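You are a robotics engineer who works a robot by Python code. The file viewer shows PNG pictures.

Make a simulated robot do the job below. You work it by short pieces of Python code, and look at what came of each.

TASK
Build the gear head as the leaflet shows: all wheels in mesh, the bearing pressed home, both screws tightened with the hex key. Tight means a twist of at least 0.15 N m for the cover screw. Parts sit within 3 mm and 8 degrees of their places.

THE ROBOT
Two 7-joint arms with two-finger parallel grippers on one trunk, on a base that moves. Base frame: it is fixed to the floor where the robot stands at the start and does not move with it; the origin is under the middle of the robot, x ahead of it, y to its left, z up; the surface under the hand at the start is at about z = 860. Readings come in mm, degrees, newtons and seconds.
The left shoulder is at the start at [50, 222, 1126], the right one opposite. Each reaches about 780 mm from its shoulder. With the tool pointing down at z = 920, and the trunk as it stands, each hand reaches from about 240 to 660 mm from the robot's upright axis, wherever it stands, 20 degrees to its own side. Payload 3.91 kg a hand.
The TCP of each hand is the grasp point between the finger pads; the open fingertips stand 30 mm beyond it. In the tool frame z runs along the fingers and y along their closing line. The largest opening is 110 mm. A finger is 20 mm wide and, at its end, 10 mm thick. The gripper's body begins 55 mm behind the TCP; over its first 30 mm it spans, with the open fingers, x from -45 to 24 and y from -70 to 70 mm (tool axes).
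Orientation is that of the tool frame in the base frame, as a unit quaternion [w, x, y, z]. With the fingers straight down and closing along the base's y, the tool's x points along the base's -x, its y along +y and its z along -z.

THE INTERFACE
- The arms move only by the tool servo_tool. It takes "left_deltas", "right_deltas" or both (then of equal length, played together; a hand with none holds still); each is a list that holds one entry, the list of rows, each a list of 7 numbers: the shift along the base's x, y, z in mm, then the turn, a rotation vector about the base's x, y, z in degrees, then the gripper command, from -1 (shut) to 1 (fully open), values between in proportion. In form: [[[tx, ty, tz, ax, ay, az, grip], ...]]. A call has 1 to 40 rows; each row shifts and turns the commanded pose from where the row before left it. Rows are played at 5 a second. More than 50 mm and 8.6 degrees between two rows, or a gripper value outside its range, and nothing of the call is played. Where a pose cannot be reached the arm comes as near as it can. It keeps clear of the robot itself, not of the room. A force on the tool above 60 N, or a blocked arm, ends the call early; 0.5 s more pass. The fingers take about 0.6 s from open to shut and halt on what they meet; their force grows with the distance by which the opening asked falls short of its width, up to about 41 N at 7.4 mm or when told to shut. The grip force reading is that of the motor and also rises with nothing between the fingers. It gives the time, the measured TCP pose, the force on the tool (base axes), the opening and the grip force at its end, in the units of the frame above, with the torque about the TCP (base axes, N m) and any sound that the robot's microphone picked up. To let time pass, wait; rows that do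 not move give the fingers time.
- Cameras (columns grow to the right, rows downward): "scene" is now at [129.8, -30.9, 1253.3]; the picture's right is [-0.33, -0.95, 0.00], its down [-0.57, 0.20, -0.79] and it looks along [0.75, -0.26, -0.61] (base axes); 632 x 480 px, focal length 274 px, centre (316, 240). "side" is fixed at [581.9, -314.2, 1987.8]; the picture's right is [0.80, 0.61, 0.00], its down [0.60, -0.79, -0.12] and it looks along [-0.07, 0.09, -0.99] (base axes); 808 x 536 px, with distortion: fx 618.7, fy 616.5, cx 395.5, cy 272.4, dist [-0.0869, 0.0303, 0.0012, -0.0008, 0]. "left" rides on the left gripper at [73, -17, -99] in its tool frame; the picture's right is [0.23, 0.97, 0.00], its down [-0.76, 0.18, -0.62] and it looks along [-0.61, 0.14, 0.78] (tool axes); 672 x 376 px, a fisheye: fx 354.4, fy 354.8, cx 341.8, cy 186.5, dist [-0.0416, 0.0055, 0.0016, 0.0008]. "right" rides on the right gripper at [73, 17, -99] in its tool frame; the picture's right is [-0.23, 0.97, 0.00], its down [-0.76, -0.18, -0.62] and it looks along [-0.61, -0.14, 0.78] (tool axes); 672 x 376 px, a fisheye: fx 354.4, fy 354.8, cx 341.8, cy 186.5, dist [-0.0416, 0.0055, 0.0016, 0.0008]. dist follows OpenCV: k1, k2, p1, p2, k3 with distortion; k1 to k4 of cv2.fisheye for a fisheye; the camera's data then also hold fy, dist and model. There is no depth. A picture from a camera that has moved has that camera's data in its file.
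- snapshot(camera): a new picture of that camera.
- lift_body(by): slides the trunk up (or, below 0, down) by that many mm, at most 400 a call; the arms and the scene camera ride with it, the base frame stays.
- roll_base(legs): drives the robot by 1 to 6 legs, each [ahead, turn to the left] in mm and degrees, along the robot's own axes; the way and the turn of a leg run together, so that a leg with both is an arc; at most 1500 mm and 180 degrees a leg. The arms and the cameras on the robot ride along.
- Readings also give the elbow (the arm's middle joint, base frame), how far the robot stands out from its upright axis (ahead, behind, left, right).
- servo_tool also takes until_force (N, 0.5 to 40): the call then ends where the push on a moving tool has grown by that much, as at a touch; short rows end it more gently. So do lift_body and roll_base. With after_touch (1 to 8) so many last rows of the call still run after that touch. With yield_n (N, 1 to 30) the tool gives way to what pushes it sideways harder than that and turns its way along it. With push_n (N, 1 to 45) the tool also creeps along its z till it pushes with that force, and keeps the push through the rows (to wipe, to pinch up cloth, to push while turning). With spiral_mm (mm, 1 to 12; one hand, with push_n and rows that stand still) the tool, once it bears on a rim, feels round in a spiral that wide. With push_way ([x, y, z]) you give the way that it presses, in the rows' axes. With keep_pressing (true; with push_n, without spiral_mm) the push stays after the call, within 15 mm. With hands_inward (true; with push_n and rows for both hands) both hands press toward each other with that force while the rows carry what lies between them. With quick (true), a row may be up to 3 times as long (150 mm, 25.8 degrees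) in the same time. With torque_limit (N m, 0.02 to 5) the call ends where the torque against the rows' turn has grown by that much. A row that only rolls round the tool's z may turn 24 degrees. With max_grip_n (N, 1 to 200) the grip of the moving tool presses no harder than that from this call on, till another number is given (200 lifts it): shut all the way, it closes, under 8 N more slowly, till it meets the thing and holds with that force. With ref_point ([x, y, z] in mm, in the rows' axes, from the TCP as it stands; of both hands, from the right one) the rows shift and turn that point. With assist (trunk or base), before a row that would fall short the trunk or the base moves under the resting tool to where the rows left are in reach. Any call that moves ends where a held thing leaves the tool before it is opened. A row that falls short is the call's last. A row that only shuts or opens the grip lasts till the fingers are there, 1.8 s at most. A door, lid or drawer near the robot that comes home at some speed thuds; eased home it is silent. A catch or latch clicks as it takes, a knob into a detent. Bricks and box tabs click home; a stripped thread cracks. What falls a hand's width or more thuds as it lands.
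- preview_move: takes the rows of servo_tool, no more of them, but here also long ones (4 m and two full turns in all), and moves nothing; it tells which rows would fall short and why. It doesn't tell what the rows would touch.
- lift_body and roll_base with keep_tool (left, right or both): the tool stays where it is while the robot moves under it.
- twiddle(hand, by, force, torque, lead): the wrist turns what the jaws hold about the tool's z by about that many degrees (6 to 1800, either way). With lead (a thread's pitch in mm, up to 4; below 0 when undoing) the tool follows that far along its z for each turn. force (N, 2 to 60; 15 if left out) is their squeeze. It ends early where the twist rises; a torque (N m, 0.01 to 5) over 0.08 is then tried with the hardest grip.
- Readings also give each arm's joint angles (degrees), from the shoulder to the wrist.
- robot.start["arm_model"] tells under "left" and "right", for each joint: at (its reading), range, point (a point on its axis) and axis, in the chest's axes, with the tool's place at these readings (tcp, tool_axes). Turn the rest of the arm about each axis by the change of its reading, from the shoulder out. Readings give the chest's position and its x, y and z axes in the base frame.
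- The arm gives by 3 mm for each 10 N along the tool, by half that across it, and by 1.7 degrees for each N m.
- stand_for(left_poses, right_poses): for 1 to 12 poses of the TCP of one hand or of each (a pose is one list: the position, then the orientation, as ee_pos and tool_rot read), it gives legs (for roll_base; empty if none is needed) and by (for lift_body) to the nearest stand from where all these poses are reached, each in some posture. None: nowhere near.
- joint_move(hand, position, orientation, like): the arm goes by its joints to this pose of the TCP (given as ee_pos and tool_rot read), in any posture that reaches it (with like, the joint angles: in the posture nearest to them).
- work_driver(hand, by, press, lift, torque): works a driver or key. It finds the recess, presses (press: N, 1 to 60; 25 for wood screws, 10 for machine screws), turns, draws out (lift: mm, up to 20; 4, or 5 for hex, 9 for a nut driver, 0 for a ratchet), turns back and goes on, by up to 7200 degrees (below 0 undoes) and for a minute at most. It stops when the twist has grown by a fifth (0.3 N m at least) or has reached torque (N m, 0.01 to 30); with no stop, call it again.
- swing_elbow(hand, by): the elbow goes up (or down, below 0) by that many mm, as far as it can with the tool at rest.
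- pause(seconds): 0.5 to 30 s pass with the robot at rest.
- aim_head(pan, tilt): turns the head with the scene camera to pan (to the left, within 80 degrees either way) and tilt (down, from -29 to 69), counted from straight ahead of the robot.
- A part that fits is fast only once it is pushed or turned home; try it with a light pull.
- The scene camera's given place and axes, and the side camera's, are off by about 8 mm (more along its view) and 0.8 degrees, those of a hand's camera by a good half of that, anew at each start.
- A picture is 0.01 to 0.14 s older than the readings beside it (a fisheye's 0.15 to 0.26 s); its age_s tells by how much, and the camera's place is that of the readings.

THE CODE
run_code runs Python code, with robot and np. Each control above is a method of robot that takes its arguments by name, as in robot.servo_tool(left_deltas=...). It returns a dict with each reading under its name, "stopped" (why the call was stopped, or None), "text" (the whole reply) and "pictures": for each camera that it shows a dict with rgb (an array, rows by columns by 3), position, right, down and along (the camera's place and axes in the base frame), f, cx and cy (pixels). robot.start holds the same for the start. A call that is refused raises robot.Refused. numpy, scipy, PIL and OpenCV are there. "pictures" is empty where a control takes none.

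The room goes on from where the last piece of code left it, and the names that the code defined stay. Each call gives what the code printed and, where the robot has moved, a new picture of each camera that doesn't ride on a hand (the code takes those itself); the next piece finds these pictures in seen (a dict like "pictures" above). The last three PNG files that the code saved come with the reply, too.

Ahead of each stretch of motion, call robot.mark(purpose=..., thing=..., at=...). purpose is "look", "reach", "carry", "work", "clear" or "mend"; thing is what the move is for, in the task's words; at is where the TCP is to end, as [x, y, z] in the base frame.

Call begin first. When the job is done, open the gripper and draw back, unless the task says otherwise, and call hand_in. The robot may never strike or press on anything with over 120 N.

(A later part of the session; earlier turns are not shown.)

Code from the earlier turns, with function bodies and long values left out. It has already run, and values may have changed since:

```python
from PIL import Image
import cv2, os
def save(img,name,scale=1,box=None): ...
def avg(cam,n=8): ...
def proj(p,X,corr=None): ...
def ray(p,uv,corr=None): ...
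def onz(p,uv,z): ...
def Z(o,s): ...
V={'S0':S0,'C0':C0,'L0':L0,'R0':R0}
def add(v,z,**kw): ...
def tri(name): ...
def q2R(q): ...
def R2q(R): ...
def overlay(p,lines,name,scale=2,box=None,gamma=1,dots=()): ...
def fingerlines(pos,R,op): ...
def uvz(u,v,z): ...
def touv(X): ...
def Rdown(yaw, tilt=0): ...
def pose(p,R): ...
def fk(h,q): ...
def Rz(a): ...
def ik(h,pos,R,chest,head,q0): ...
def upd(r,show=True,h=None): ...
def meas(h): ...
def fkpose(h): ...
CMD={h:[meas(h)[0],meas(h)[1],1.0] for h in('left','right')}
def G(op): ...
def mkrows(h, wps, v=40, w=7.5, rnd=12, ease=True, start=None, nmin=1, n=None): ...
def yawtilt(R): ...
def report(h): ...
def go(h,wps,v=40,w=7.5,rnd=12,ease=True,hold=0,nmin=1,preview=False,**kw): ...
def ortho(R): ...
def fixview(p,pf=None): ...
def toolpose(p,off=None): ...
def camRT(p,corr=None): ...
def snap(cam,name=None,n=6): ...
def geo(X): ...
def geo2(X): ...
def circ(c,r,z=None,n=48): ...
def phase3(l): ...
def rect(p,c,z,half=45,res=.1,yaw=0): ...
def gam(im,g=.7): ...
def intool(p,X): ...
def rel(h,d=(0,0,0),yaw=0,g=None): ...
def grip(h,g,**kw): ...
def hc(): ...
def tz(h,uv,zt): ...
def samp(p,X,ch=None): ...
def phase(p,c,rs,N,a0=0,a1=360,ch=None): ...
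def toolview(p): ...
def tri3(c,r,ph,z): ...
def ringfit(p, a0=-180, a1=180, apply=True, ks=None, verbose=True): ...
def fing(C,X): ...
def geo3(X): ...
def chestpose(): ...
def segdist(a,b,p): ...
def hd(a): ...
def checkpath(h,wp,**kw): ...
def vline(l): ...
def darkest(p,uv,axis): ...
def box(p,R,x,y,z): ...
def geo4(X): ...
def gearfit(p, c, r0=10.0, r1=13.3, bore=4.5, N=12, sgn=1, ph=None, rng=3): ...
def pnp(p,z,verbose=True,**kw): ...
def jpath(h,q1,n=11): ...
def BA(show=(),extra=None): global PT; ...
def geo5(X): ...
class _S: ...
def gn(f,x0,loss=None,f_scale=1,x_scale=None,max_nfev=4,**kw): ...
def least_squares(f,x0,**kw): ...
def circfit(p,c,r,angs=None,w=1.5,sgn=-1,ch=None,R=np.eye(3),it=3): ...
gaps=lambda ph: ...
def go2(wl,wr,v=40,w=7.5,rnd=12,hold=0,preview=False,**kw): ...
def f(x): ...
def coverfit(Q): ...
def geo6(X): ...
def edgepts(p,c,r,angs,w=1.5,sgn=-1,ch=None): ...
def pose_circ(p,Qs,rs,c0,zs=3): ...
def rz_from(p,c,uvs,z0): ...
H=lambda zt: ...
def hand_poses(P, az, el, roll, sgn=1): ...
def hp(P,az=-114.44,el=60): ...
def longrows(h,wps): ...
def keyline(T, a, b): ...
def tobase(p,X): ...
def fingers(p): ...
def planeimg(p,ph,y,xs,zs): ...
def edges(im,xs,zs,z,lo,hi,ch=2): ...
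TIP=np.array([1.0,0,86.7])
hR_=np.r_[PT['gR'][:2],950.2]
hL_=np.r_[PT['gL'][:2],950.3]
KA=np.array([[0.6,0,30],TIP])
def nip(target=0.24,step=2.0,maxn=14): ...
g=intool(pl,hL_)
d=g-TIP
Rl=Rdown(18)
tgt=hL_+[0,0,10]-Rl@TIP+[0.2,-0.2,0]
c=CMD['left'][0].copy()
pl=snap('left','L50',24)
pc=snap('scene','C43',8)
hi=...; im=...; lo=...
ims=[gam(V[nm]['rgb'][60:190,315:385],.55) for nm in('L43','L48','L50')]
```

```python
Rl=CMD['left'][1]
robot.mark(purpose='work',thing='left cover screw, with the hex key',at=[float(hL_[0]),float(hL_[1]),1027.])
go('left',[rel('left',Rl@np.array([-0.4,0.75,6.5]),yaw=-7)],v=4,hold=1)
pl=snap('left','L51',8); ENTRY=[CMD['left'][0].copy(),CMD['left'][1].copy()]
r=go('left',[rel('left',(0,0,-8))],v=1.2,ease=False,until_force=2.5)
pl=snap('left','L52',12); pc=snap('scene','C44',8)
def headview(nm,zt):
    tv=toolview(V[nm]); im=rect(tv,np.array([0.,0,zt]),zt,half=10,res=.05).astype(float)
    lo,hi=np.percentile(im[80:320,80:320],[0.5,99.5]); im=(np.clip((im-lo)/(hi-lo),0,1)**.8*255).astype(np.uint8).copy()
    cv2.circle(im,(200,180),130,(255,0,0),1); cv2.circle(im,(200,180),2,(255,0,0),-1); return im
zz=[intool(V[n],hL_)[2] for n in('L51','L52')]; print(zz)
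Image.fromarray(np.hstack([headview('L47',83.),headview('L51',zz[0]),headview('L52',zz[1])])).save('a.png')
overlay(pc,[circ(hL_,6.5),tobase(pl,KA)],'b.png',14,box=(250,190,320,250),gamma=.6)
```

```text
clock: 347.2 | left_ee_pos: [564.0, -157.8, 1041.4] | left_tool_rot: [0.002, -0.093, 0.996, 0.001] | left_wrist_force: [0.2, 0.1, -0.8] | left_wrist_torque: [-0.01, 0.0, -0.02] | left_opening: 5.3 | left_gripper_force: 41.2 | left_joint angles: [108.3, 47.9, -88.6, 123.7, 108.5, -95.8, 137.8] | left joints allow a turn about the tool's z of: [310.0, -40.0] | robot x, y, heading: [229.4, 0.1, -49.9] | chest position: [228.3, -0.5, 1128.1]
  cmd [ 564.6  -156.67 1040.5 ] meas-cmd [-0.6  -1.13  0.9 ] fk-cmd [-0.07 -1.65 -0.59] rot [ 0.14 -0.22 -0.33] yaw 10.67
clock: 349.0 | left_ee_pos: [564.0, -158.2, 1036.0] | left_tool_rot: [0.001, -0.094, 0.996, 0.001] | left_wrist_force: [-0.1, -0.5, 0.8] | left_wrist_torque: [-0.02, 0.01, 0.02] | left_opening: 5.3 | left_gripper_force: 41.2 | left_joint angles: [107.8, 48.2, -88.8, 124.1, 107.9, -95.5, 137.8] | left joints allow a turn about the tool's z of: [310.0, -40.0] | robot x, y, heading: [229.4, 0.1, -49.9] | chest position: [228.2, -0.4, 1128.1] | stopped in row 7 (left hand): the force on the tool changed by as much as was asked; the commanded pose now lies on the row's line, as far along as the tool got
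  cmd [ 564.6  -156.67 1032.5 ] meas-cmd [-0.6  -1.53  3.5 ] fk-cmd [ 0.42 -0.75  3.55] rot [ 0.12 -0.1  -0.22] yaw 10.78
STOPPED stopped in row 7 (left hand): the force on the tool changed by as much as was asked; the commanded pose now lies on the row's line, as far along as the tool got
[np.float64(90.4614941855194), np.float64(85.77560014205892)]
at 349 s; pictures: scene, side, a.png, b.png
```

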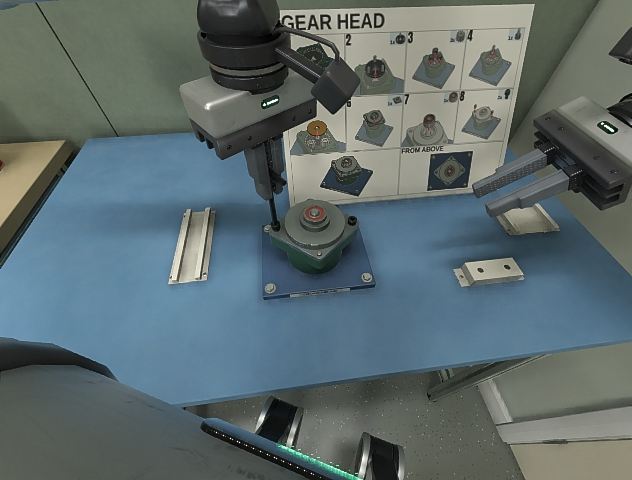

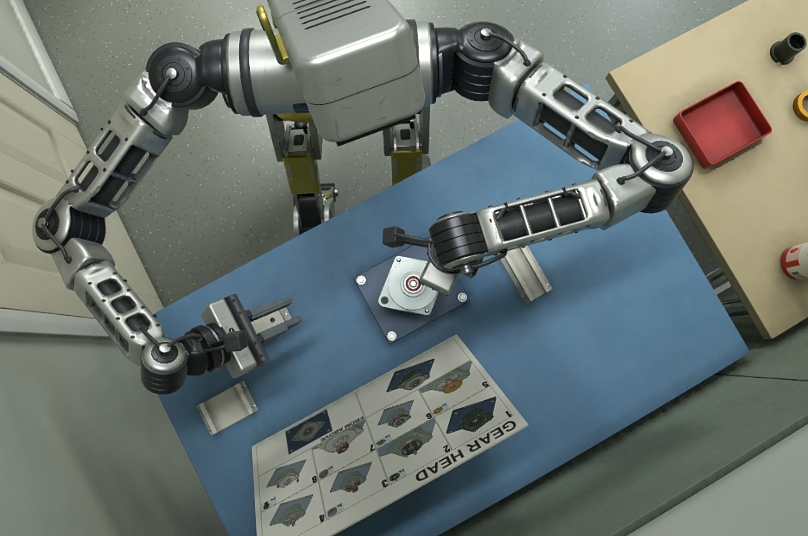

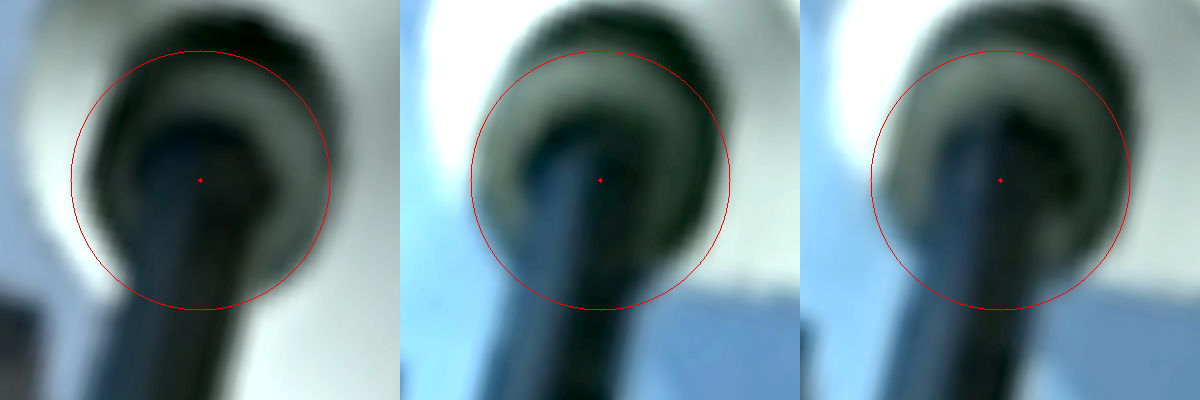

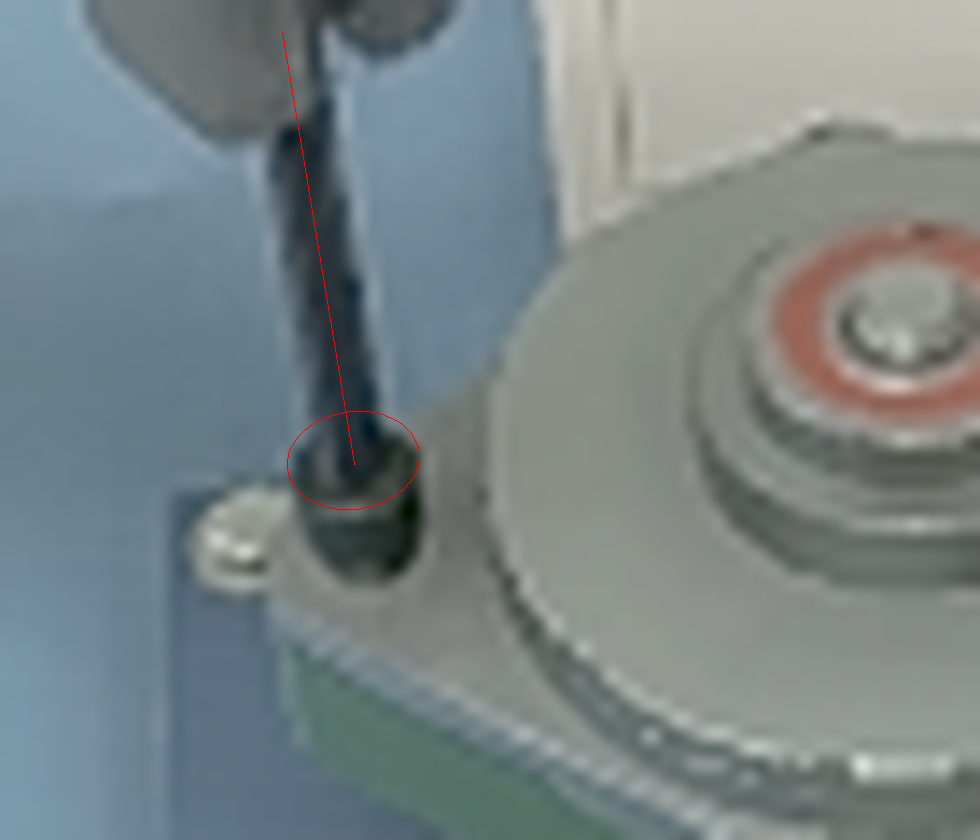

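```python
TIP=np.array([1.4,-0.15,86.2])
def resync(h='left'):
    CMD[h]=[(meas(h)[0]+fkpose(h)[0])/2,CMD[h][1],CMD[h][2]]
def turn_tip(deg,n,**kw):
    rp=CMD['left'][1]@TIP
    r=upd(robot.servo_tool(left_deltas=[[[0,0,0,0,0,-deg/n,-1]]*n],ref_point=[float(x) for x in rp],**kw),h='left')
    CMD['left'][1]=Rz(-deg)@CMD['left'][1] if not r['stopped'] else Rdown(yawtilt(meas('left')[1])[0]); resync(); return r
r=turn_tip(70,10,push_n=4)
pl=snap('left','L53',12); pc=snap('scene','C45',8)
zz=[intool(V[n],hL_)[2] for n in('L52','L53')]; print(zz,CMD['left'][0])
Image.fromarray(np.hstack([headview('L47',83.),headview('L52',zz[0]),headview('L53',zz[1])])).save('a.png')
overlay(pc,[circ(hL_,6.5),tobase(pl,KA)],'b.png',14,box=(250,190,320,250),gamma=.6)
```

```text
clock: 351.4 | left_ee_pos: [563.6, -158.0, 1032.1] | left_tool_rot: [0.002, 0.491, 0.871, -0.002] | left_wrist_force: [0.1, -0.8, 1.6] | left_wrist_torque: [-0.03, 0.0, 0.04] | left_opening: 5.3 | left_gripper_force: 41.5 | left_joint angles: [100.7, 48.1, -81.7, 124.6, 105.0, -98.9, 69.4] | left joints allow a turn about the tool's z of: [240.0, -100.0] | robot x, y, heading: [229.4, 0.1, -49.9] | chest position: [228.2, -0.5, 1128.1]
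[np.float64(85.77560014205892), np.float64(81.67463855996746)] [ 563.99 -158.24 1031.83]
at 351 s; pictures: scene, side, a.png, b.png
```

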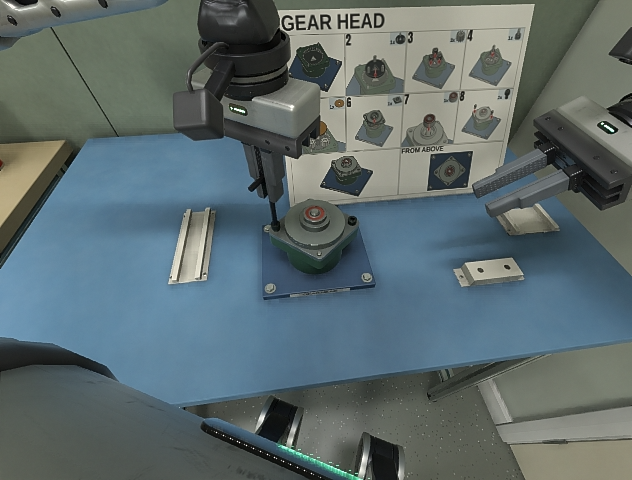

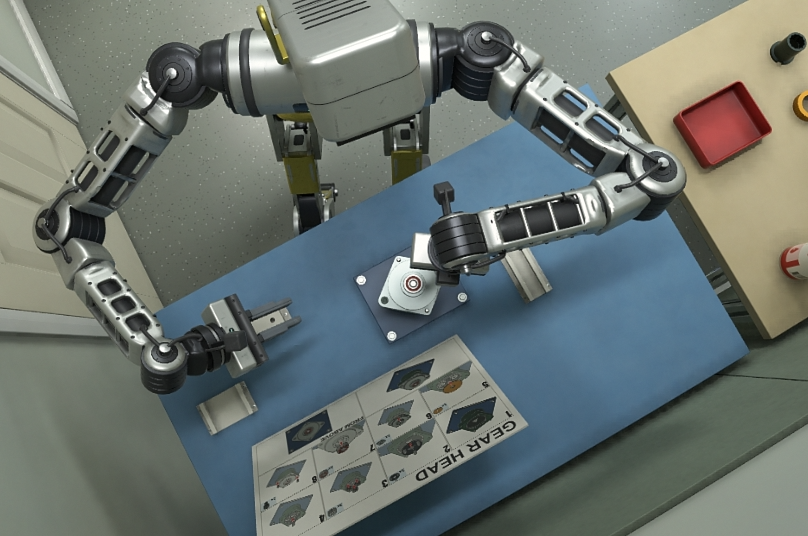

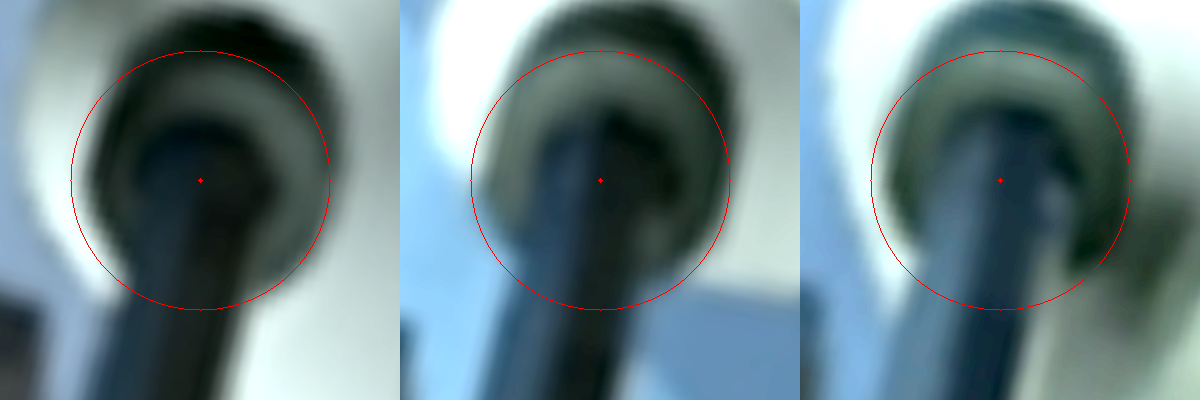

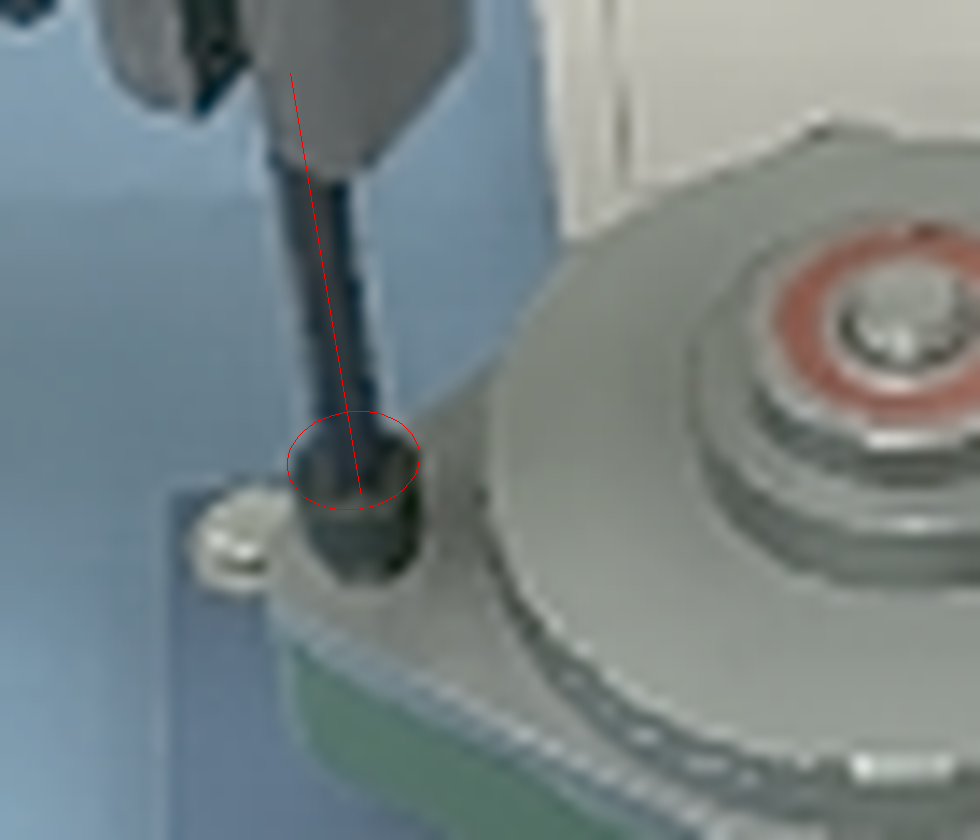

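```python
TURN=50
def rows_tip(rows,**kw):
    rp=CMD['left'][1]@TIP
    r=upd(robot.servo_tool(left_deltas=[[[float(x) for x in a] for a in rows]],ref_point=[float(x) for x in rp],**kw),h='left')
    CMD['left'][1]=Rz(sum(a[5] for a in rows))@CMD['left'][1] if not r['stopped'] else Rdown(yawtilt(meas('left')[1])[0]); resync(); return r
def rl(deg,dz=0): return [0,0,dz,0,0,-deg,-1]
try:
    r=rows_tip([rl(a) for a in [14]+[22]*9+[13]],push_n=4); FAST=True
except robot.Refused as e:
    print('refused',e); FAST=False
    r=rows_tip([rl(225/27)]*27,push_n=4)
TURN+=225
print(CMD['left'][0],CMD['left'][0]+CMD['left'][1]@TIP,yawtilt(meas('left')[1]),yawtilt(CMD['left'][1]))
pl=snap('left','L54',8); pc=snap('scene','C46',8)
overlay(pc,[circ(hL_,6.5),tobase(pl,KA)],'b.png',14,box=(250,190,320,250),gamma=.6)
```

```text
clock: 354.3 | left_ee_pos: [562.9, -156.0, 1030.2] | left_tool_rot: [-0.002, -0.616, 0.788, -0.003] | left_wrist_force: [2.1, -0.8, 3.8] | left_wrist_torque: [-0.08, -0.17, 0.05] | left_opening: 5.3 | left_gripper_force: 41.1 | left_joint angles: [83.7, 44.7, -62.5, 125.0, 99.6, -111.2, -153.0] | left joints allow a turn about the tool's z of: [20.0, -330.0] | robot x, y, heading: [229.4, 0.1, -49.9] | chest position: [228.2, -0.3, 1128.1]
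[ 563.76 -156.03 1030.57] [ 563.56 -157.42  944.37] (np.float64(76.03176476151405), array([ 0.03, -0.41])) (np.float64(76.0), array([0., 0.]))
at 354 s; pictures: scene, side, b.png
```

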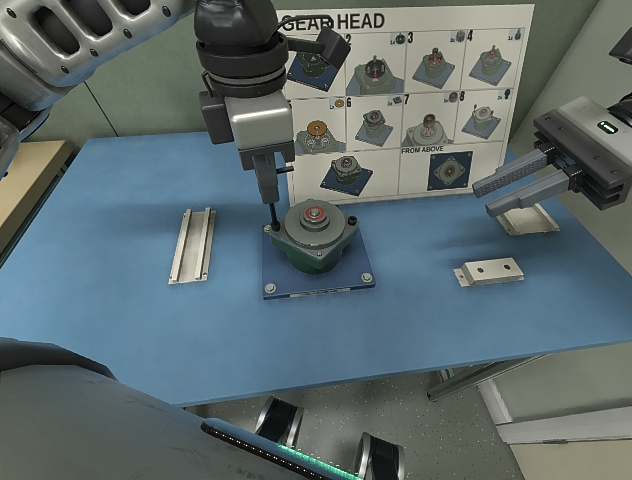

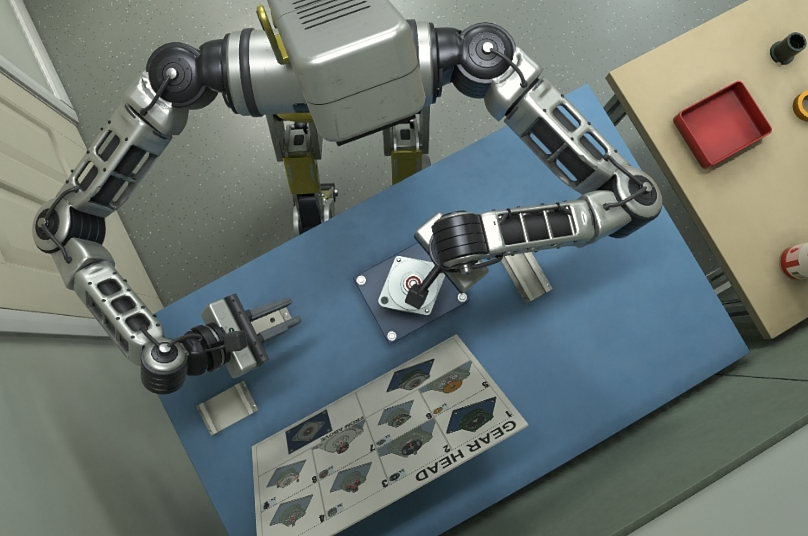

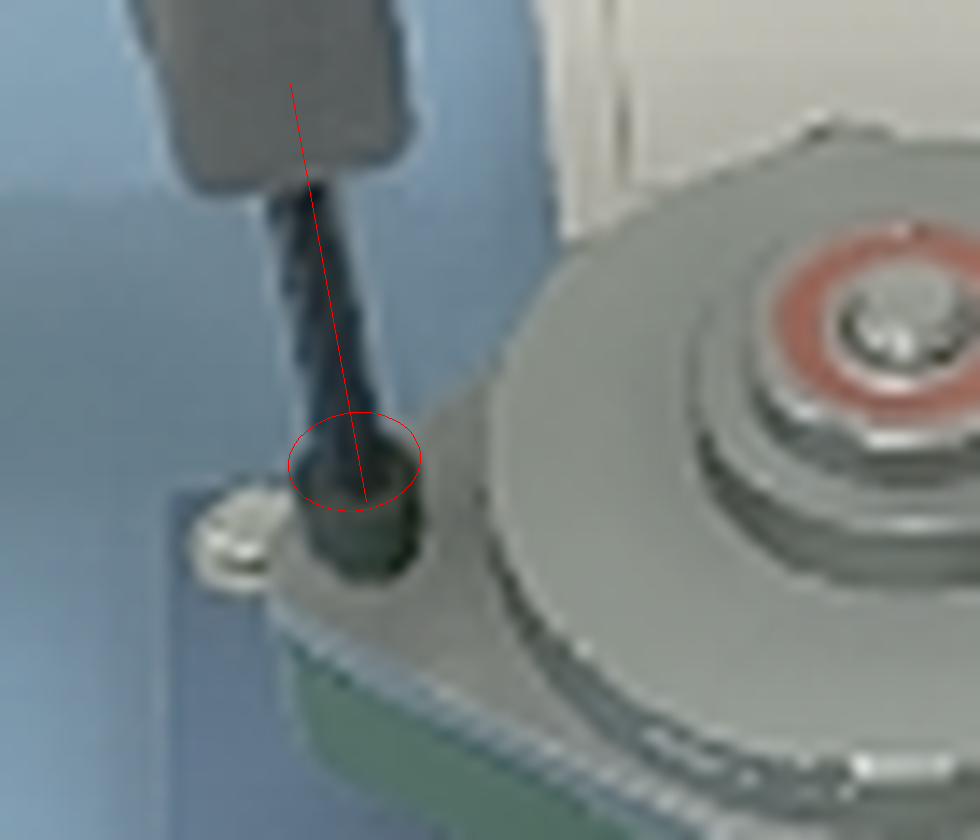

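```python
def reenter(back=304):
    z0=CMD['left'][0][2]
    rows=[rl(-2,4),rl(-1,4)]+[rl(-a) for a in [12]+[(back-3-24)/12]*12+[12]]
    rows_tip(rows)
    r=rows_tip([rl(0,-2)]*2+[rl(0,-1.5)]*3,until_force=3)
    print('z0',z0,'z',CMD['left'][0][2],'tip',CMD['left'][0]+CMD['left'][1]@TIP)
    return CMD['left'][0][2]-z0
dz=reenter()
pl=snap('left','L55',8)
zz=intool(pl,hL_-[0,0,1])[2]
Image.fromarray(np.hstack([headview('L53',81.7),headview('L52',85.8),headview('L55',zz)])).save('a.png')
```

```text
clock: 358.1 | left_ee_pos: [563.7, -157.7, 1037.6] | left_tool_rot: [0.003, -0.172, 0.985, 0.0] | left_wrist_force: [0.1, 0.5, -0.5] | left_wrist_torque: [0.0, 0.0, 0.0] | left_opening: 5.3 | left_gripper_force: 41.0 | left_joint angles: [115.9, 47.8, -97.8, 124.1, 110.5, -90.2, 145.0] | left joints allow a turn about the tool's z of: [320.0, -30.0] | robot x, y, heading: [229.4, 0.1, -49.9] | chest position: [228.2, -0.4, 1128.4]
clock: 360.1 | left_ee_pos: [564.0, -157.1, 1031.4] | left_tool_rot: [0.002, -0.171, 0.985, 0.001] | left_wrist_force: [0.1, 0.9, 0.2] | left_wrist_torque: [0.01, -0.01, -0.02] | left_opening: 5.3 | left_gripper_force: 40.9 | left_joint angles: [115.1, 48.1, -98.1, 124.5, 109.8, -89.7, 145.0] | left joints allow a turn about the tool's z of: [320.0, -30.0] | robot x, y, heading: [229.4, 0.1, -49.9] | chest position: [228.2, -0.5, 1128.4] | stopped in row 5 (left hand): the force on the tool changed by as much as was asked; the commanded pose now lies on the row's line, as far along as the tool got
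z0 1030.5671800154742 z 1031.1379246679157 tip [ 563.2  -157.79  944.94]
at 360 s; pictures: scene, side, a.png
```

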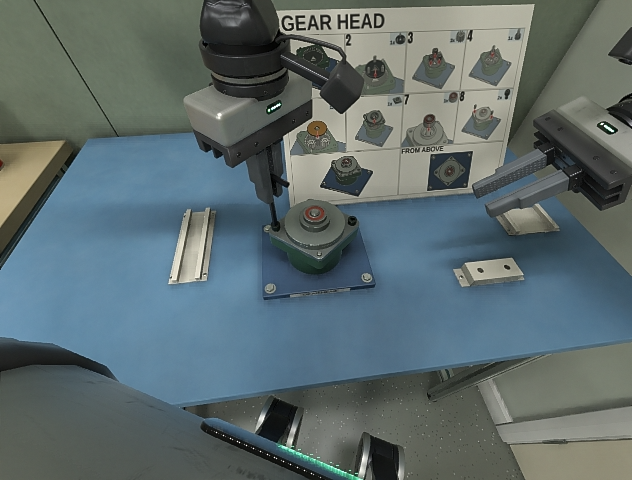

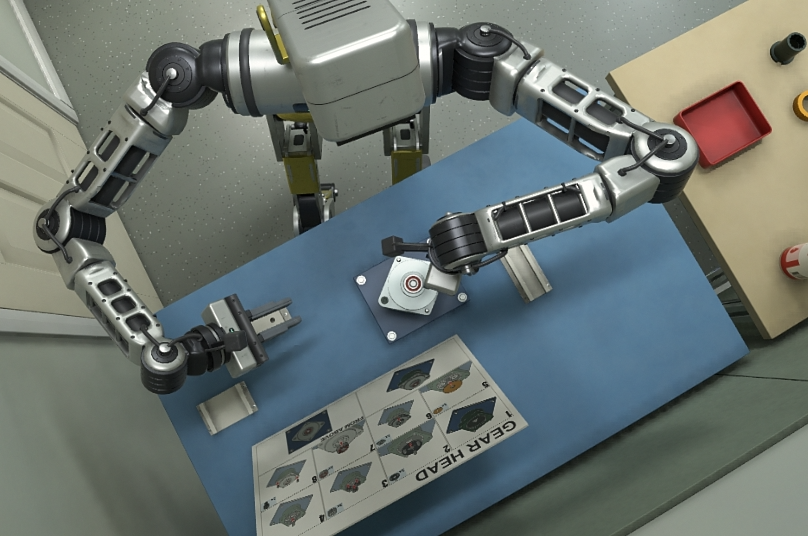

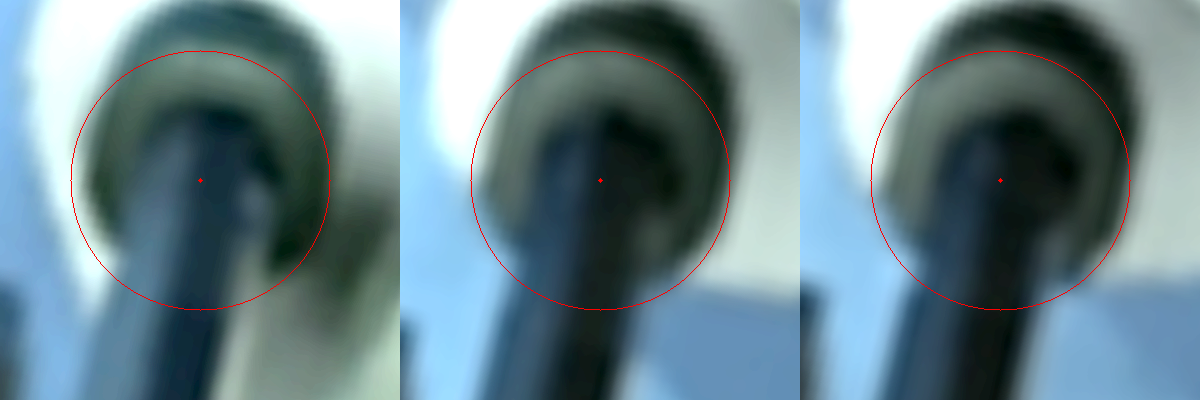

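```python
for i in range(3):
    r=rows_tip([rl(a) for a in [12]+[280/12]*12+[12]],push_n=4,torque_limit=0.16)
    if r['stopped']: break
    TURN+=300
    dz=reenter()
    if dz>2.2: break
print(TURN)
pl=snap('left','L56',8); pc=snap('scene','C47',8)
hz=950-TURN/360*1.25
zz=intool(pl,np.r_[hL_[:2],hz])[2]
Image.fromarray(np.hstack([headview('L53',81.7),headview('L52',85.8),headview('L56',zz)])).save('a.png')
overlay(pc,[circ(hL_,6.5,hz),tobase(pl,KA)],'b.png',14,box=(250,190,320,250),gamma=.6)
```

```text
clock: 363.7 | left_ee_pos: [564.3, -155.6, 1030.2] | left_tool_rot: [0.001, -0.613, 0.79, 0.0] | left_wrist_force: [0.8, -0.5, 2.2] | left_wrist_torque: [-0.01, -0.08, 0.04] | left_opening: 5.3 | left_gripper_force: 40.9 | left_joint angles: [87.5, 45.8, -67.3, 124.8, 100.9, -108.2, -153.9] | left joints allow a turn about the tool's z of: [20.0, -330.0] | robot x, y, heading: [229.4, 0.1, -49.9] | chest position: [228.2, -0.5, 1128.4]
clock: 367.3 | left_ee_pos: [563.8, -157.5, 1037.3] | left_tool_rot: [-0.002, -0.174, 0.985, 0.004] | left_wrist_force: [0.6, 0.0, 0.7] | left_wrist_torque: [0.06, 0.0, 0.0] | left_opening: 5.3 | left_gripper_force: 40.7 | left_joint angles: [115.9, 48.0, -98.1, 123.8, 110.8, -90.1, 144.7] | left joints allow a turn about the tool's z of: [320.0, -30.0] | robot x, y, heading: [229.4, 0.1, -49.9] | chest position: [228.2, -0.5, 1128.4]
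clock: 368.9 | left_ee_pos: [564.6, -157.1, 1030.3] | left_tool_rot: [0.001, -0.173, 0.985, 0.004] | left_wrist_force: [-1.2, 0.8, 0.1] | left_wrist_torque: [0.05, -0.06, -0.04] | left_opening: 5.3 | left_gripper_force: 41.4 | left_joint angles: [115.1, 47.9, -98.5, 124.2, 109.9, -89.6, 144.9] | left joints allow a turn about the tool's z of: [320.0, -30.0] | robot x, y, heading: [229.4, 0.1, -49.9] | chest position: [228.2, -0.4, 1128.4] | stopped in row 5 (left hand): the force on the tool changed by as much as was asked; the commanded pose now lies on the row's line, as far along as the tool got
z0 1029.8154647517645 z 1029.929429300559 tip [ 563.69 -158.    943.73]
clock: 372.5 | left_ee_pos: [564.0, -155.9, 1030.1] | left_tool_rot: [0.0, -0.615, 0.788, -0.002] | left_wrist_force: [0.7, 0.6, 5.9] | left_wrist_torque: [0.13, -0.12, 0.0] | left_opening: 5.3 | left_gripper_force: 40.6 | left_joint angles: [87.7, 46.0, -67.7, 125.0, 100.7, -107.7, -153.6] | left joints allow a turn about the tool's z of: [20.0, -330.0] | robot x, y, heading: [229.4, 0.1, -49.9] | chest position: [228.1, -0.2, 1128.5]
clock: 376.2 | left_ee_pos: [563.5, -157.3, 1034.7] | left_tool_rot: [-0.001, -0.174, 0.985, 0.003] | left_wrist_force: [0.1, 1.2, -0.9] | left_wrist_torque: [0.01, -0.02, -0.01] | left_opening: 5.2 | left_gripper_force: 40.9 | left_joint angles: [115.9, 47.8, -98.4, 123.9, 110.6, -89.8, 144.8] | left joints allow a turn about the tool's z of: [320.0, -30.0] | robot x, y, heading: [229.4, 0.1, -49.9] | chest position: [228.2, -0.5, 1128.5]
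clock: 377.8 | left_ee_pos: [565.4, -156.5, 1030.4] | left_tool_rot: [0.001, -0.174, 0.985, 0.003] | left_wrist_force: [0.5, -0.5, 0.7] | left_wrist_torque: [0.02, -0.02, 0.04] | left_opening: 5.2 | left_gripper_force: 40.9 | left_joint angles: [115.2, 47.9, -98.8, 124.3, 109.7, -89.3, 144.9] | left joints allow a turn about the tool's z of: [320.0, -30.0] | robot x, y, heading: [229.4, 0.1, -49.9] | chest position: [228.2, -0.4, 1128.5] | stopped in row 5 (left hand): the force on the tool changed by as much as was asked; the commanded pose now lies on the row's line, as far along as the tool got
z0 1029.390881269464 z 1029.530718302633 tip [ 564.15 -157.85  943.33]
clock: 381.5 | left_ee_pos: [563.0, -156.2, 1028.1] | left_tool_rot: [0.0, -0.613, 0.79, -0.001] | left_wrist_force: [1.0, 0.8, 4.4] | left_wrist_torque: [0.06, -0.07, -0.01] | left_opening: 5.4 | left_gripper_force: 40.8 | left_joint angles: [87.8, 46.2, -68.1, 125.0, 100.7, -107.4, -154.1] | left joints allow a turn about the tool's z of: [20.0, -330.0] | robot x, y, heading: [229.4, 0.2, -49.9] | chest position: [228.1, -0.3, 1128.5]
clock: 385.1 | left_ee_pos: [563.8, -156.8, 1035.2] | left_tool_rot: [-0.001, -0.175, 0.985, 0.002] | left_wrist_force: [-0.5, 0.2, -0.5] | left_wrist_torque: [0.05, 0.04, -0.04] | left_opening: 5.4 | left_gripper_force: 41.0 | left_joint angles: [116.2, 48.0, -98.9, 124.2, 110.6, -89.4, 144.8] | left joints allow a turn about the tool's z of: [320.0, -30.0] | robot x, y, heading: [229.4, 0.1, -49.9] | chest position: [228.2, -0.4, 1128.6]
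clock: 386.7 | left_ee_pos: [564.3, -156.8, 1028.3] | left_tool_rot: [0.001, -0.173, 0.985, 0.002] | left_wrist_force: [0.0, 0.2, 0.6] | left_wrist_torque: [0.0, -0.02, -0.03] | left_opening: 5.4 | left_gripper_force: 41.0 | left_joint angles: [115.5, 48.0, -99.3, 124.6, 109.6, -88.8, 144.9] | left joints allow a turn about the tool's z of: [320.0, -30.0] | robot x, y, heading: [229.4, 0.1, -49.9] | chest position: [228.2, -0.4, 1128.6] | stopped in row 5 (left hand): the force on the tool changed by as much as was asked; the commanded pose now lies on the row's line, as far along as the tool got
z0 1027.7523475903226 z 1027.932166193188 tip [ 563.41 -157.79  941.73]
1175
at 387 s; pictures: scene, side, a.png, b.png
```

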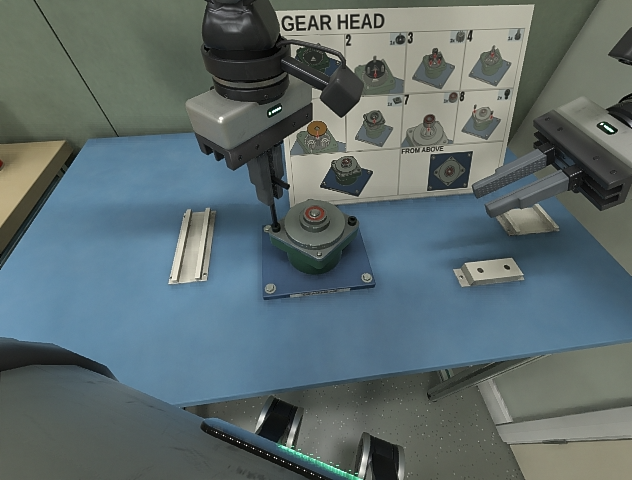

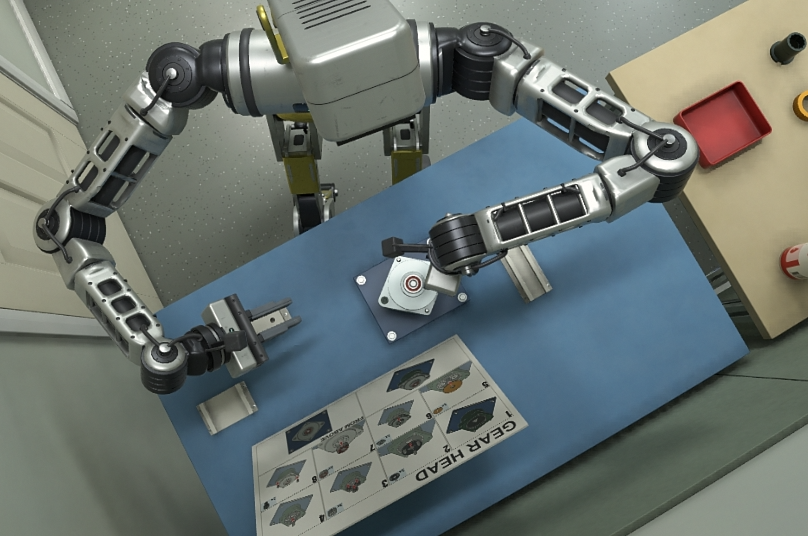

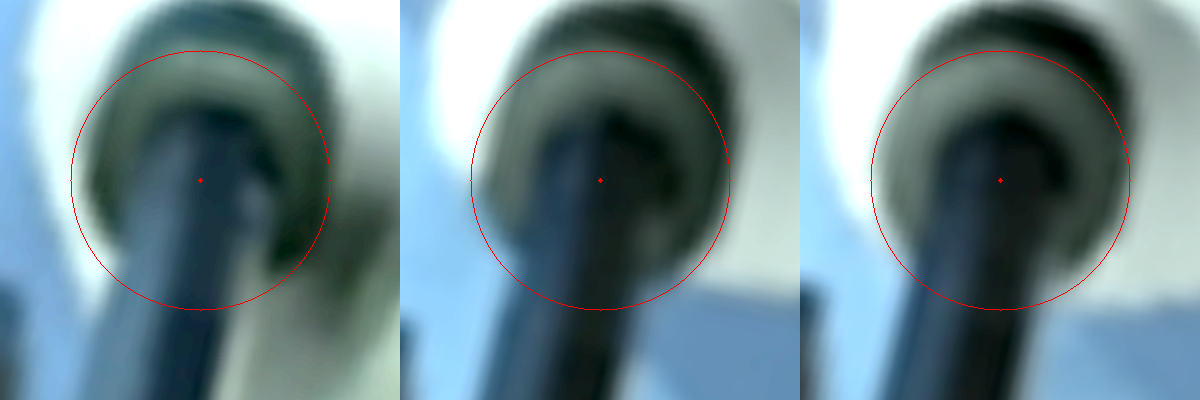

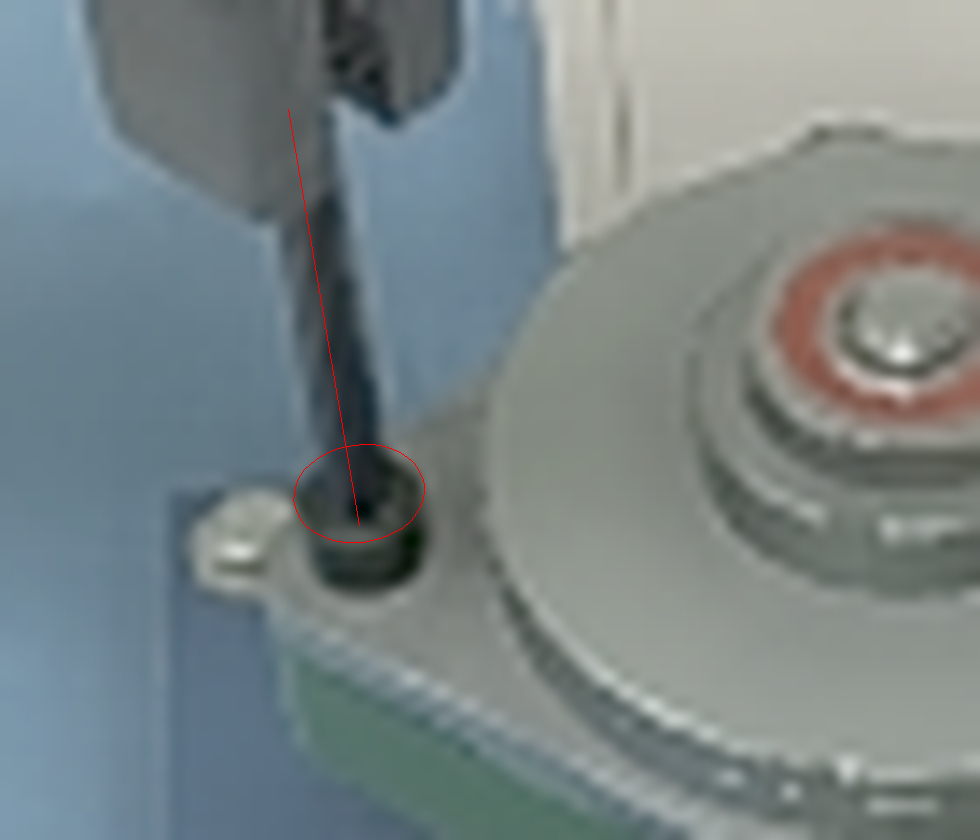

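```python
r=rows_tip([rl(a) for a in [12]+[22]*8+[14]*4+[10]*6],push_n=4,torque_limit=0.14)
if not r['stopped']:
    TURN+=300
    dz=reenter()
    if dz<2.2:
        r=rows_tip([rl(8)]*38,push_n=5,torque_limit=0.14)
print(TURN,CMD['left'][0],yawtilt(meas('left')[1]))
pl=snap('left','L57',8); pc=snap('scene','C48',8)
overlay(pl,[circ(hL_,6.5,943.8),tobase(pl,KA)],'a.png',4,box=(190,0,510,240),gamma=.6)
overlay(pc,[circ(hL_,6.5,943.8),tobase(pl,KA),circ(hR_,6.5,943.8)],'b.png',11,box=(250,170,370,260),gamma=.7)
```

```text
clock: 391.1 | left_ee_pos: [565.0, -156.4, 1026.7] | left_tool_rot: [0.002, -0.613, 0.79, -0.003] | left_wrist_force: [1.5, -1.4, 3.1] | left_wrist_torque: [-0.07, -0.13, 0.01] | left_opening: 5.4 | left_gripper_force: 41.0 | left_joint angles: [88.2, 46.1, -68.8, 125.4, 100.5, -107.1, -153.8] | left joints allow a turn about the tool's z of: [20.0, -330.0] | robot x, y, heading: [229.4, 0.1, -49.9] | chest position: [228.2, -0.5, 1128.6]
clock: 394.7 | left_ee_pos: [565.2, -156.3, 1033.2] | left_tool_rot: [-0.001, -0.173, 0.985, 0.002] | left_wrist_force: [0.4, 0.0, -0.7] | left_wrist_torque: [-0.01, 0.03, 0.04] | left_opening: 5.4 | left_gripper_force: 40.4 | left_joint angles: [117.3, 47.8, -100.1, 124.2, 111.0, -88.7, 144.4] | left joints allow a turn about the tool's z of: [320.0, -30.0] | robot x, y, heading: [229.4, 0.1, -49.9] | chest position: [227.0, -0.2, 1127.9]
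clock: 395.8 | left_ee_pos: [563.5, -159.1, 1031.5] | left_tool_rot: [0.0, -0.172, 0.985, 0.003] | left_wrist_force: [-0.5, -0.1, -0.3] | left_wrist_torque: [0.01, -0.01, -0.02] | left_opening: 5.4 | left_gripper_force: 40.7 | left_joint angles: [117.0, 47.6, -100.1, 124.2, 110.7, -88.6, 144.4] | left joints allow a turn about the tool's z of: [320.0, -30.0] | robot x, y, heading: [229.4, 0.1, -49.9] | chest position: [227.0, -0.1, 1127.9] | stopped in row 3 (left hand): the force on the tool changed by as much as was asked; the commanded pose now lies on the row's line, as far along as the tool got
z0 1026.3774950730372 z 1031.4252558056219 tip [ 562.07 -159.06  945.23]
1475 [ 563.33 -158.44 1031.43] (np.float64(19.810333198200944), array([-0.06,  0.34]))
at 396 s; pictures: scene, side, a.png, b.png
```

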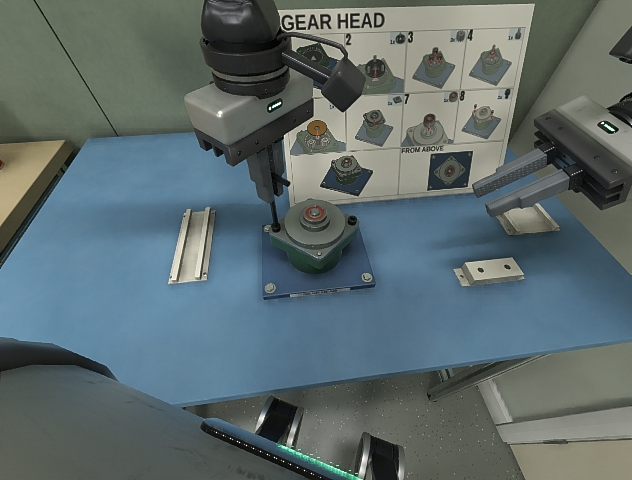

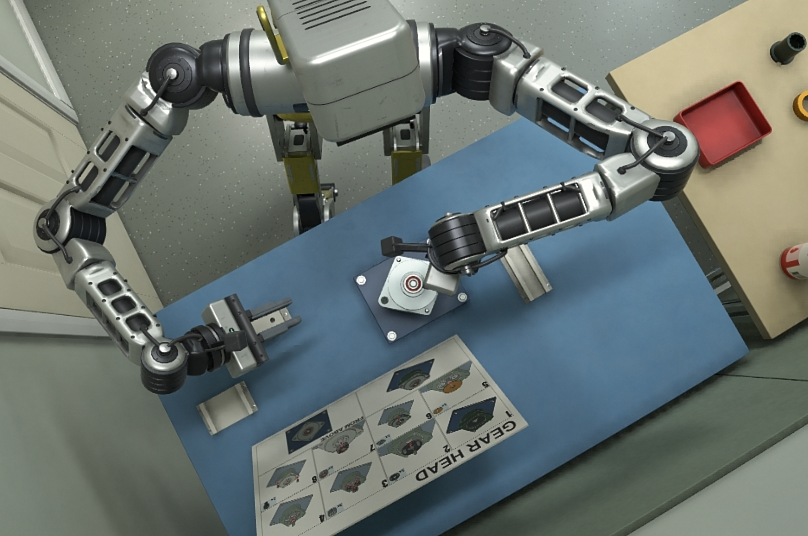

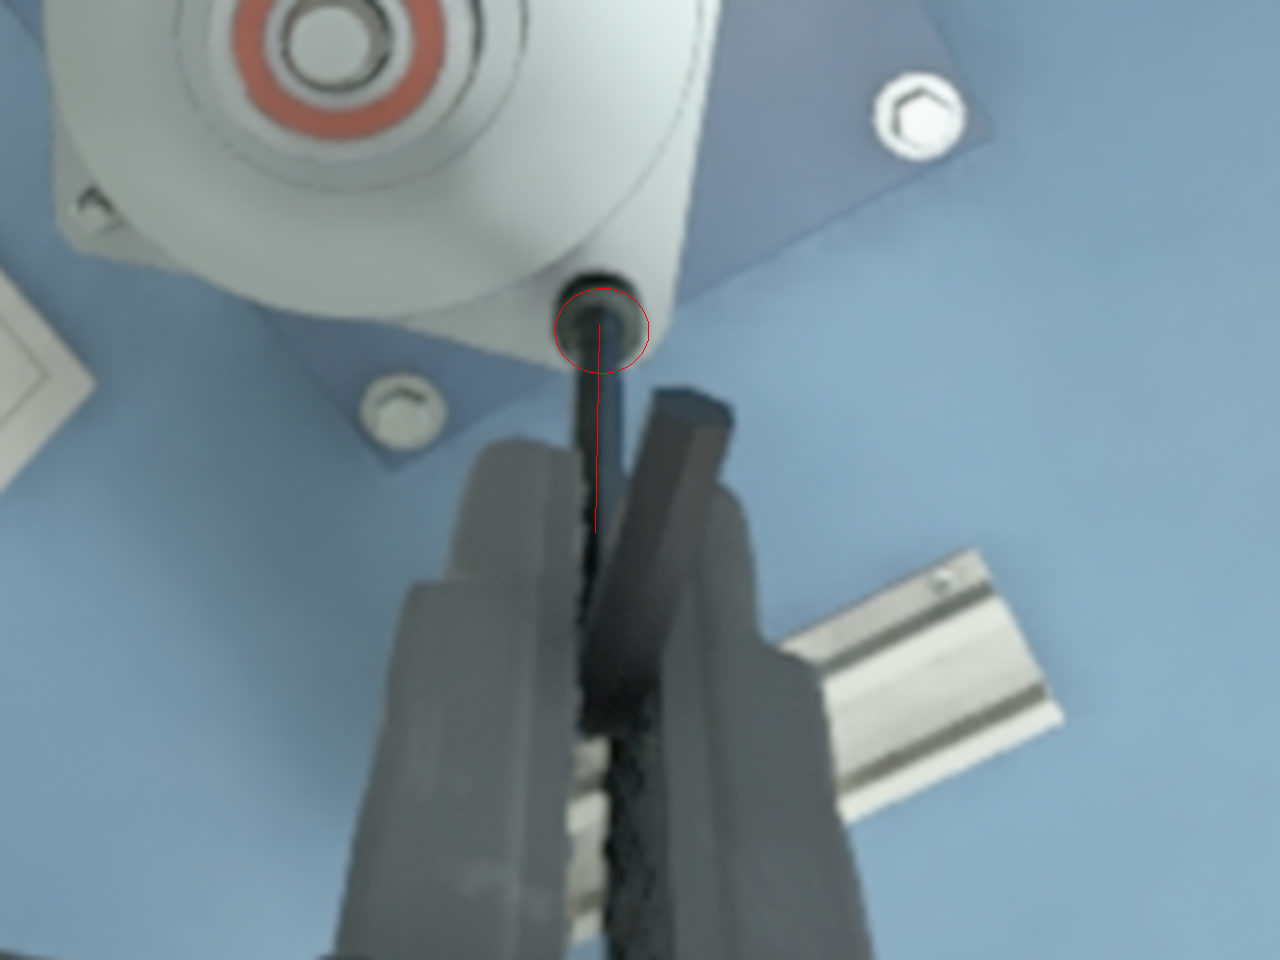

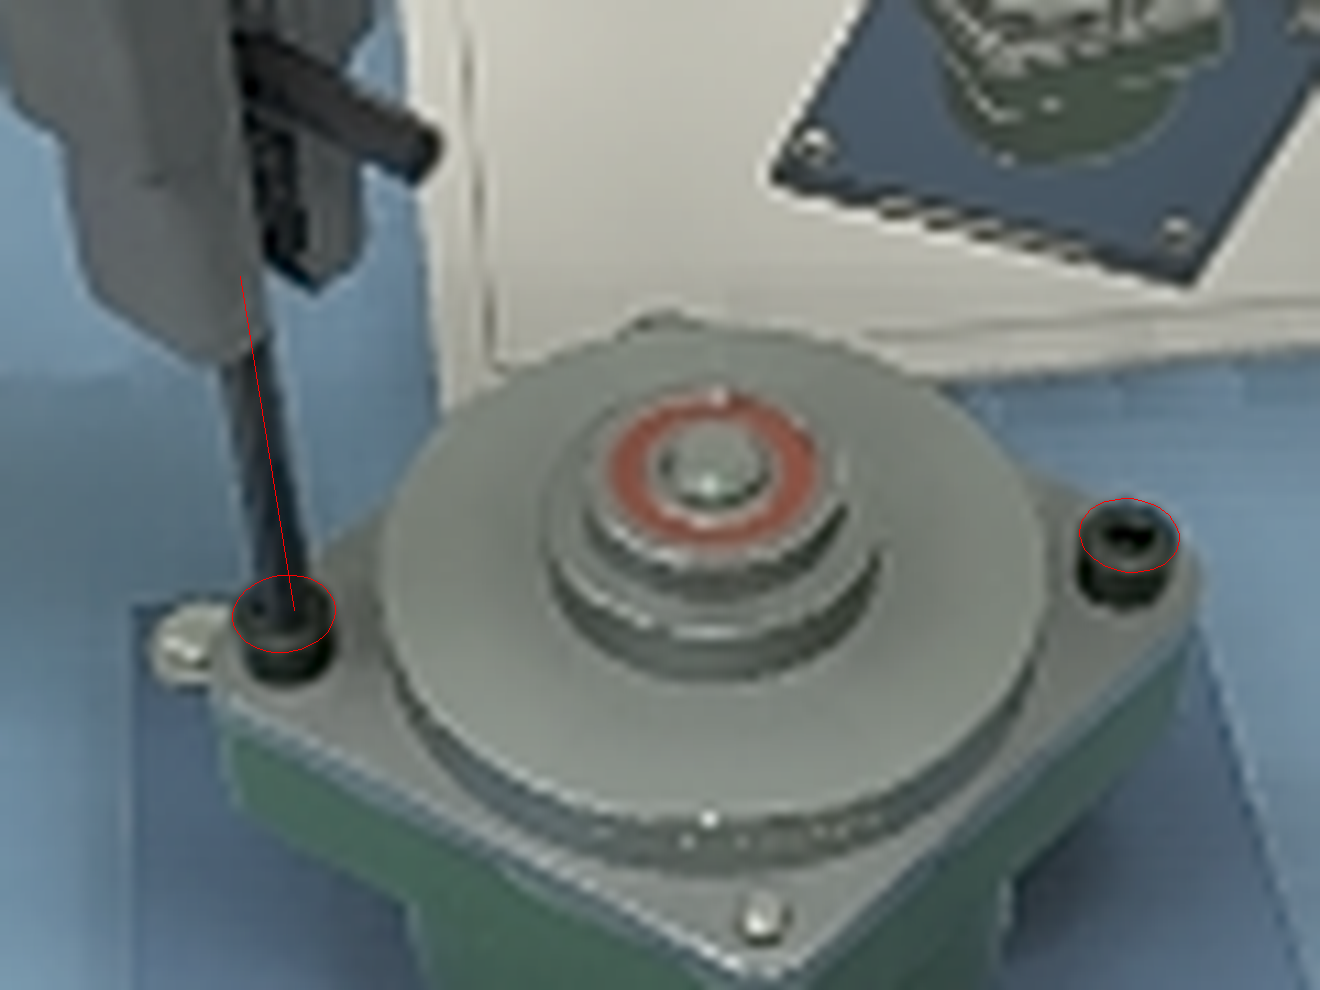

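```python
Image.fromarray(np.hstack([headview('L56',82.),headview('L55',82.),headview('L57',86.5)])).save('a.png')
print(pl['age_s'] if 'age_s' in pl else None)
```

```text
0.209
at 396 s; pictures: a.png
```

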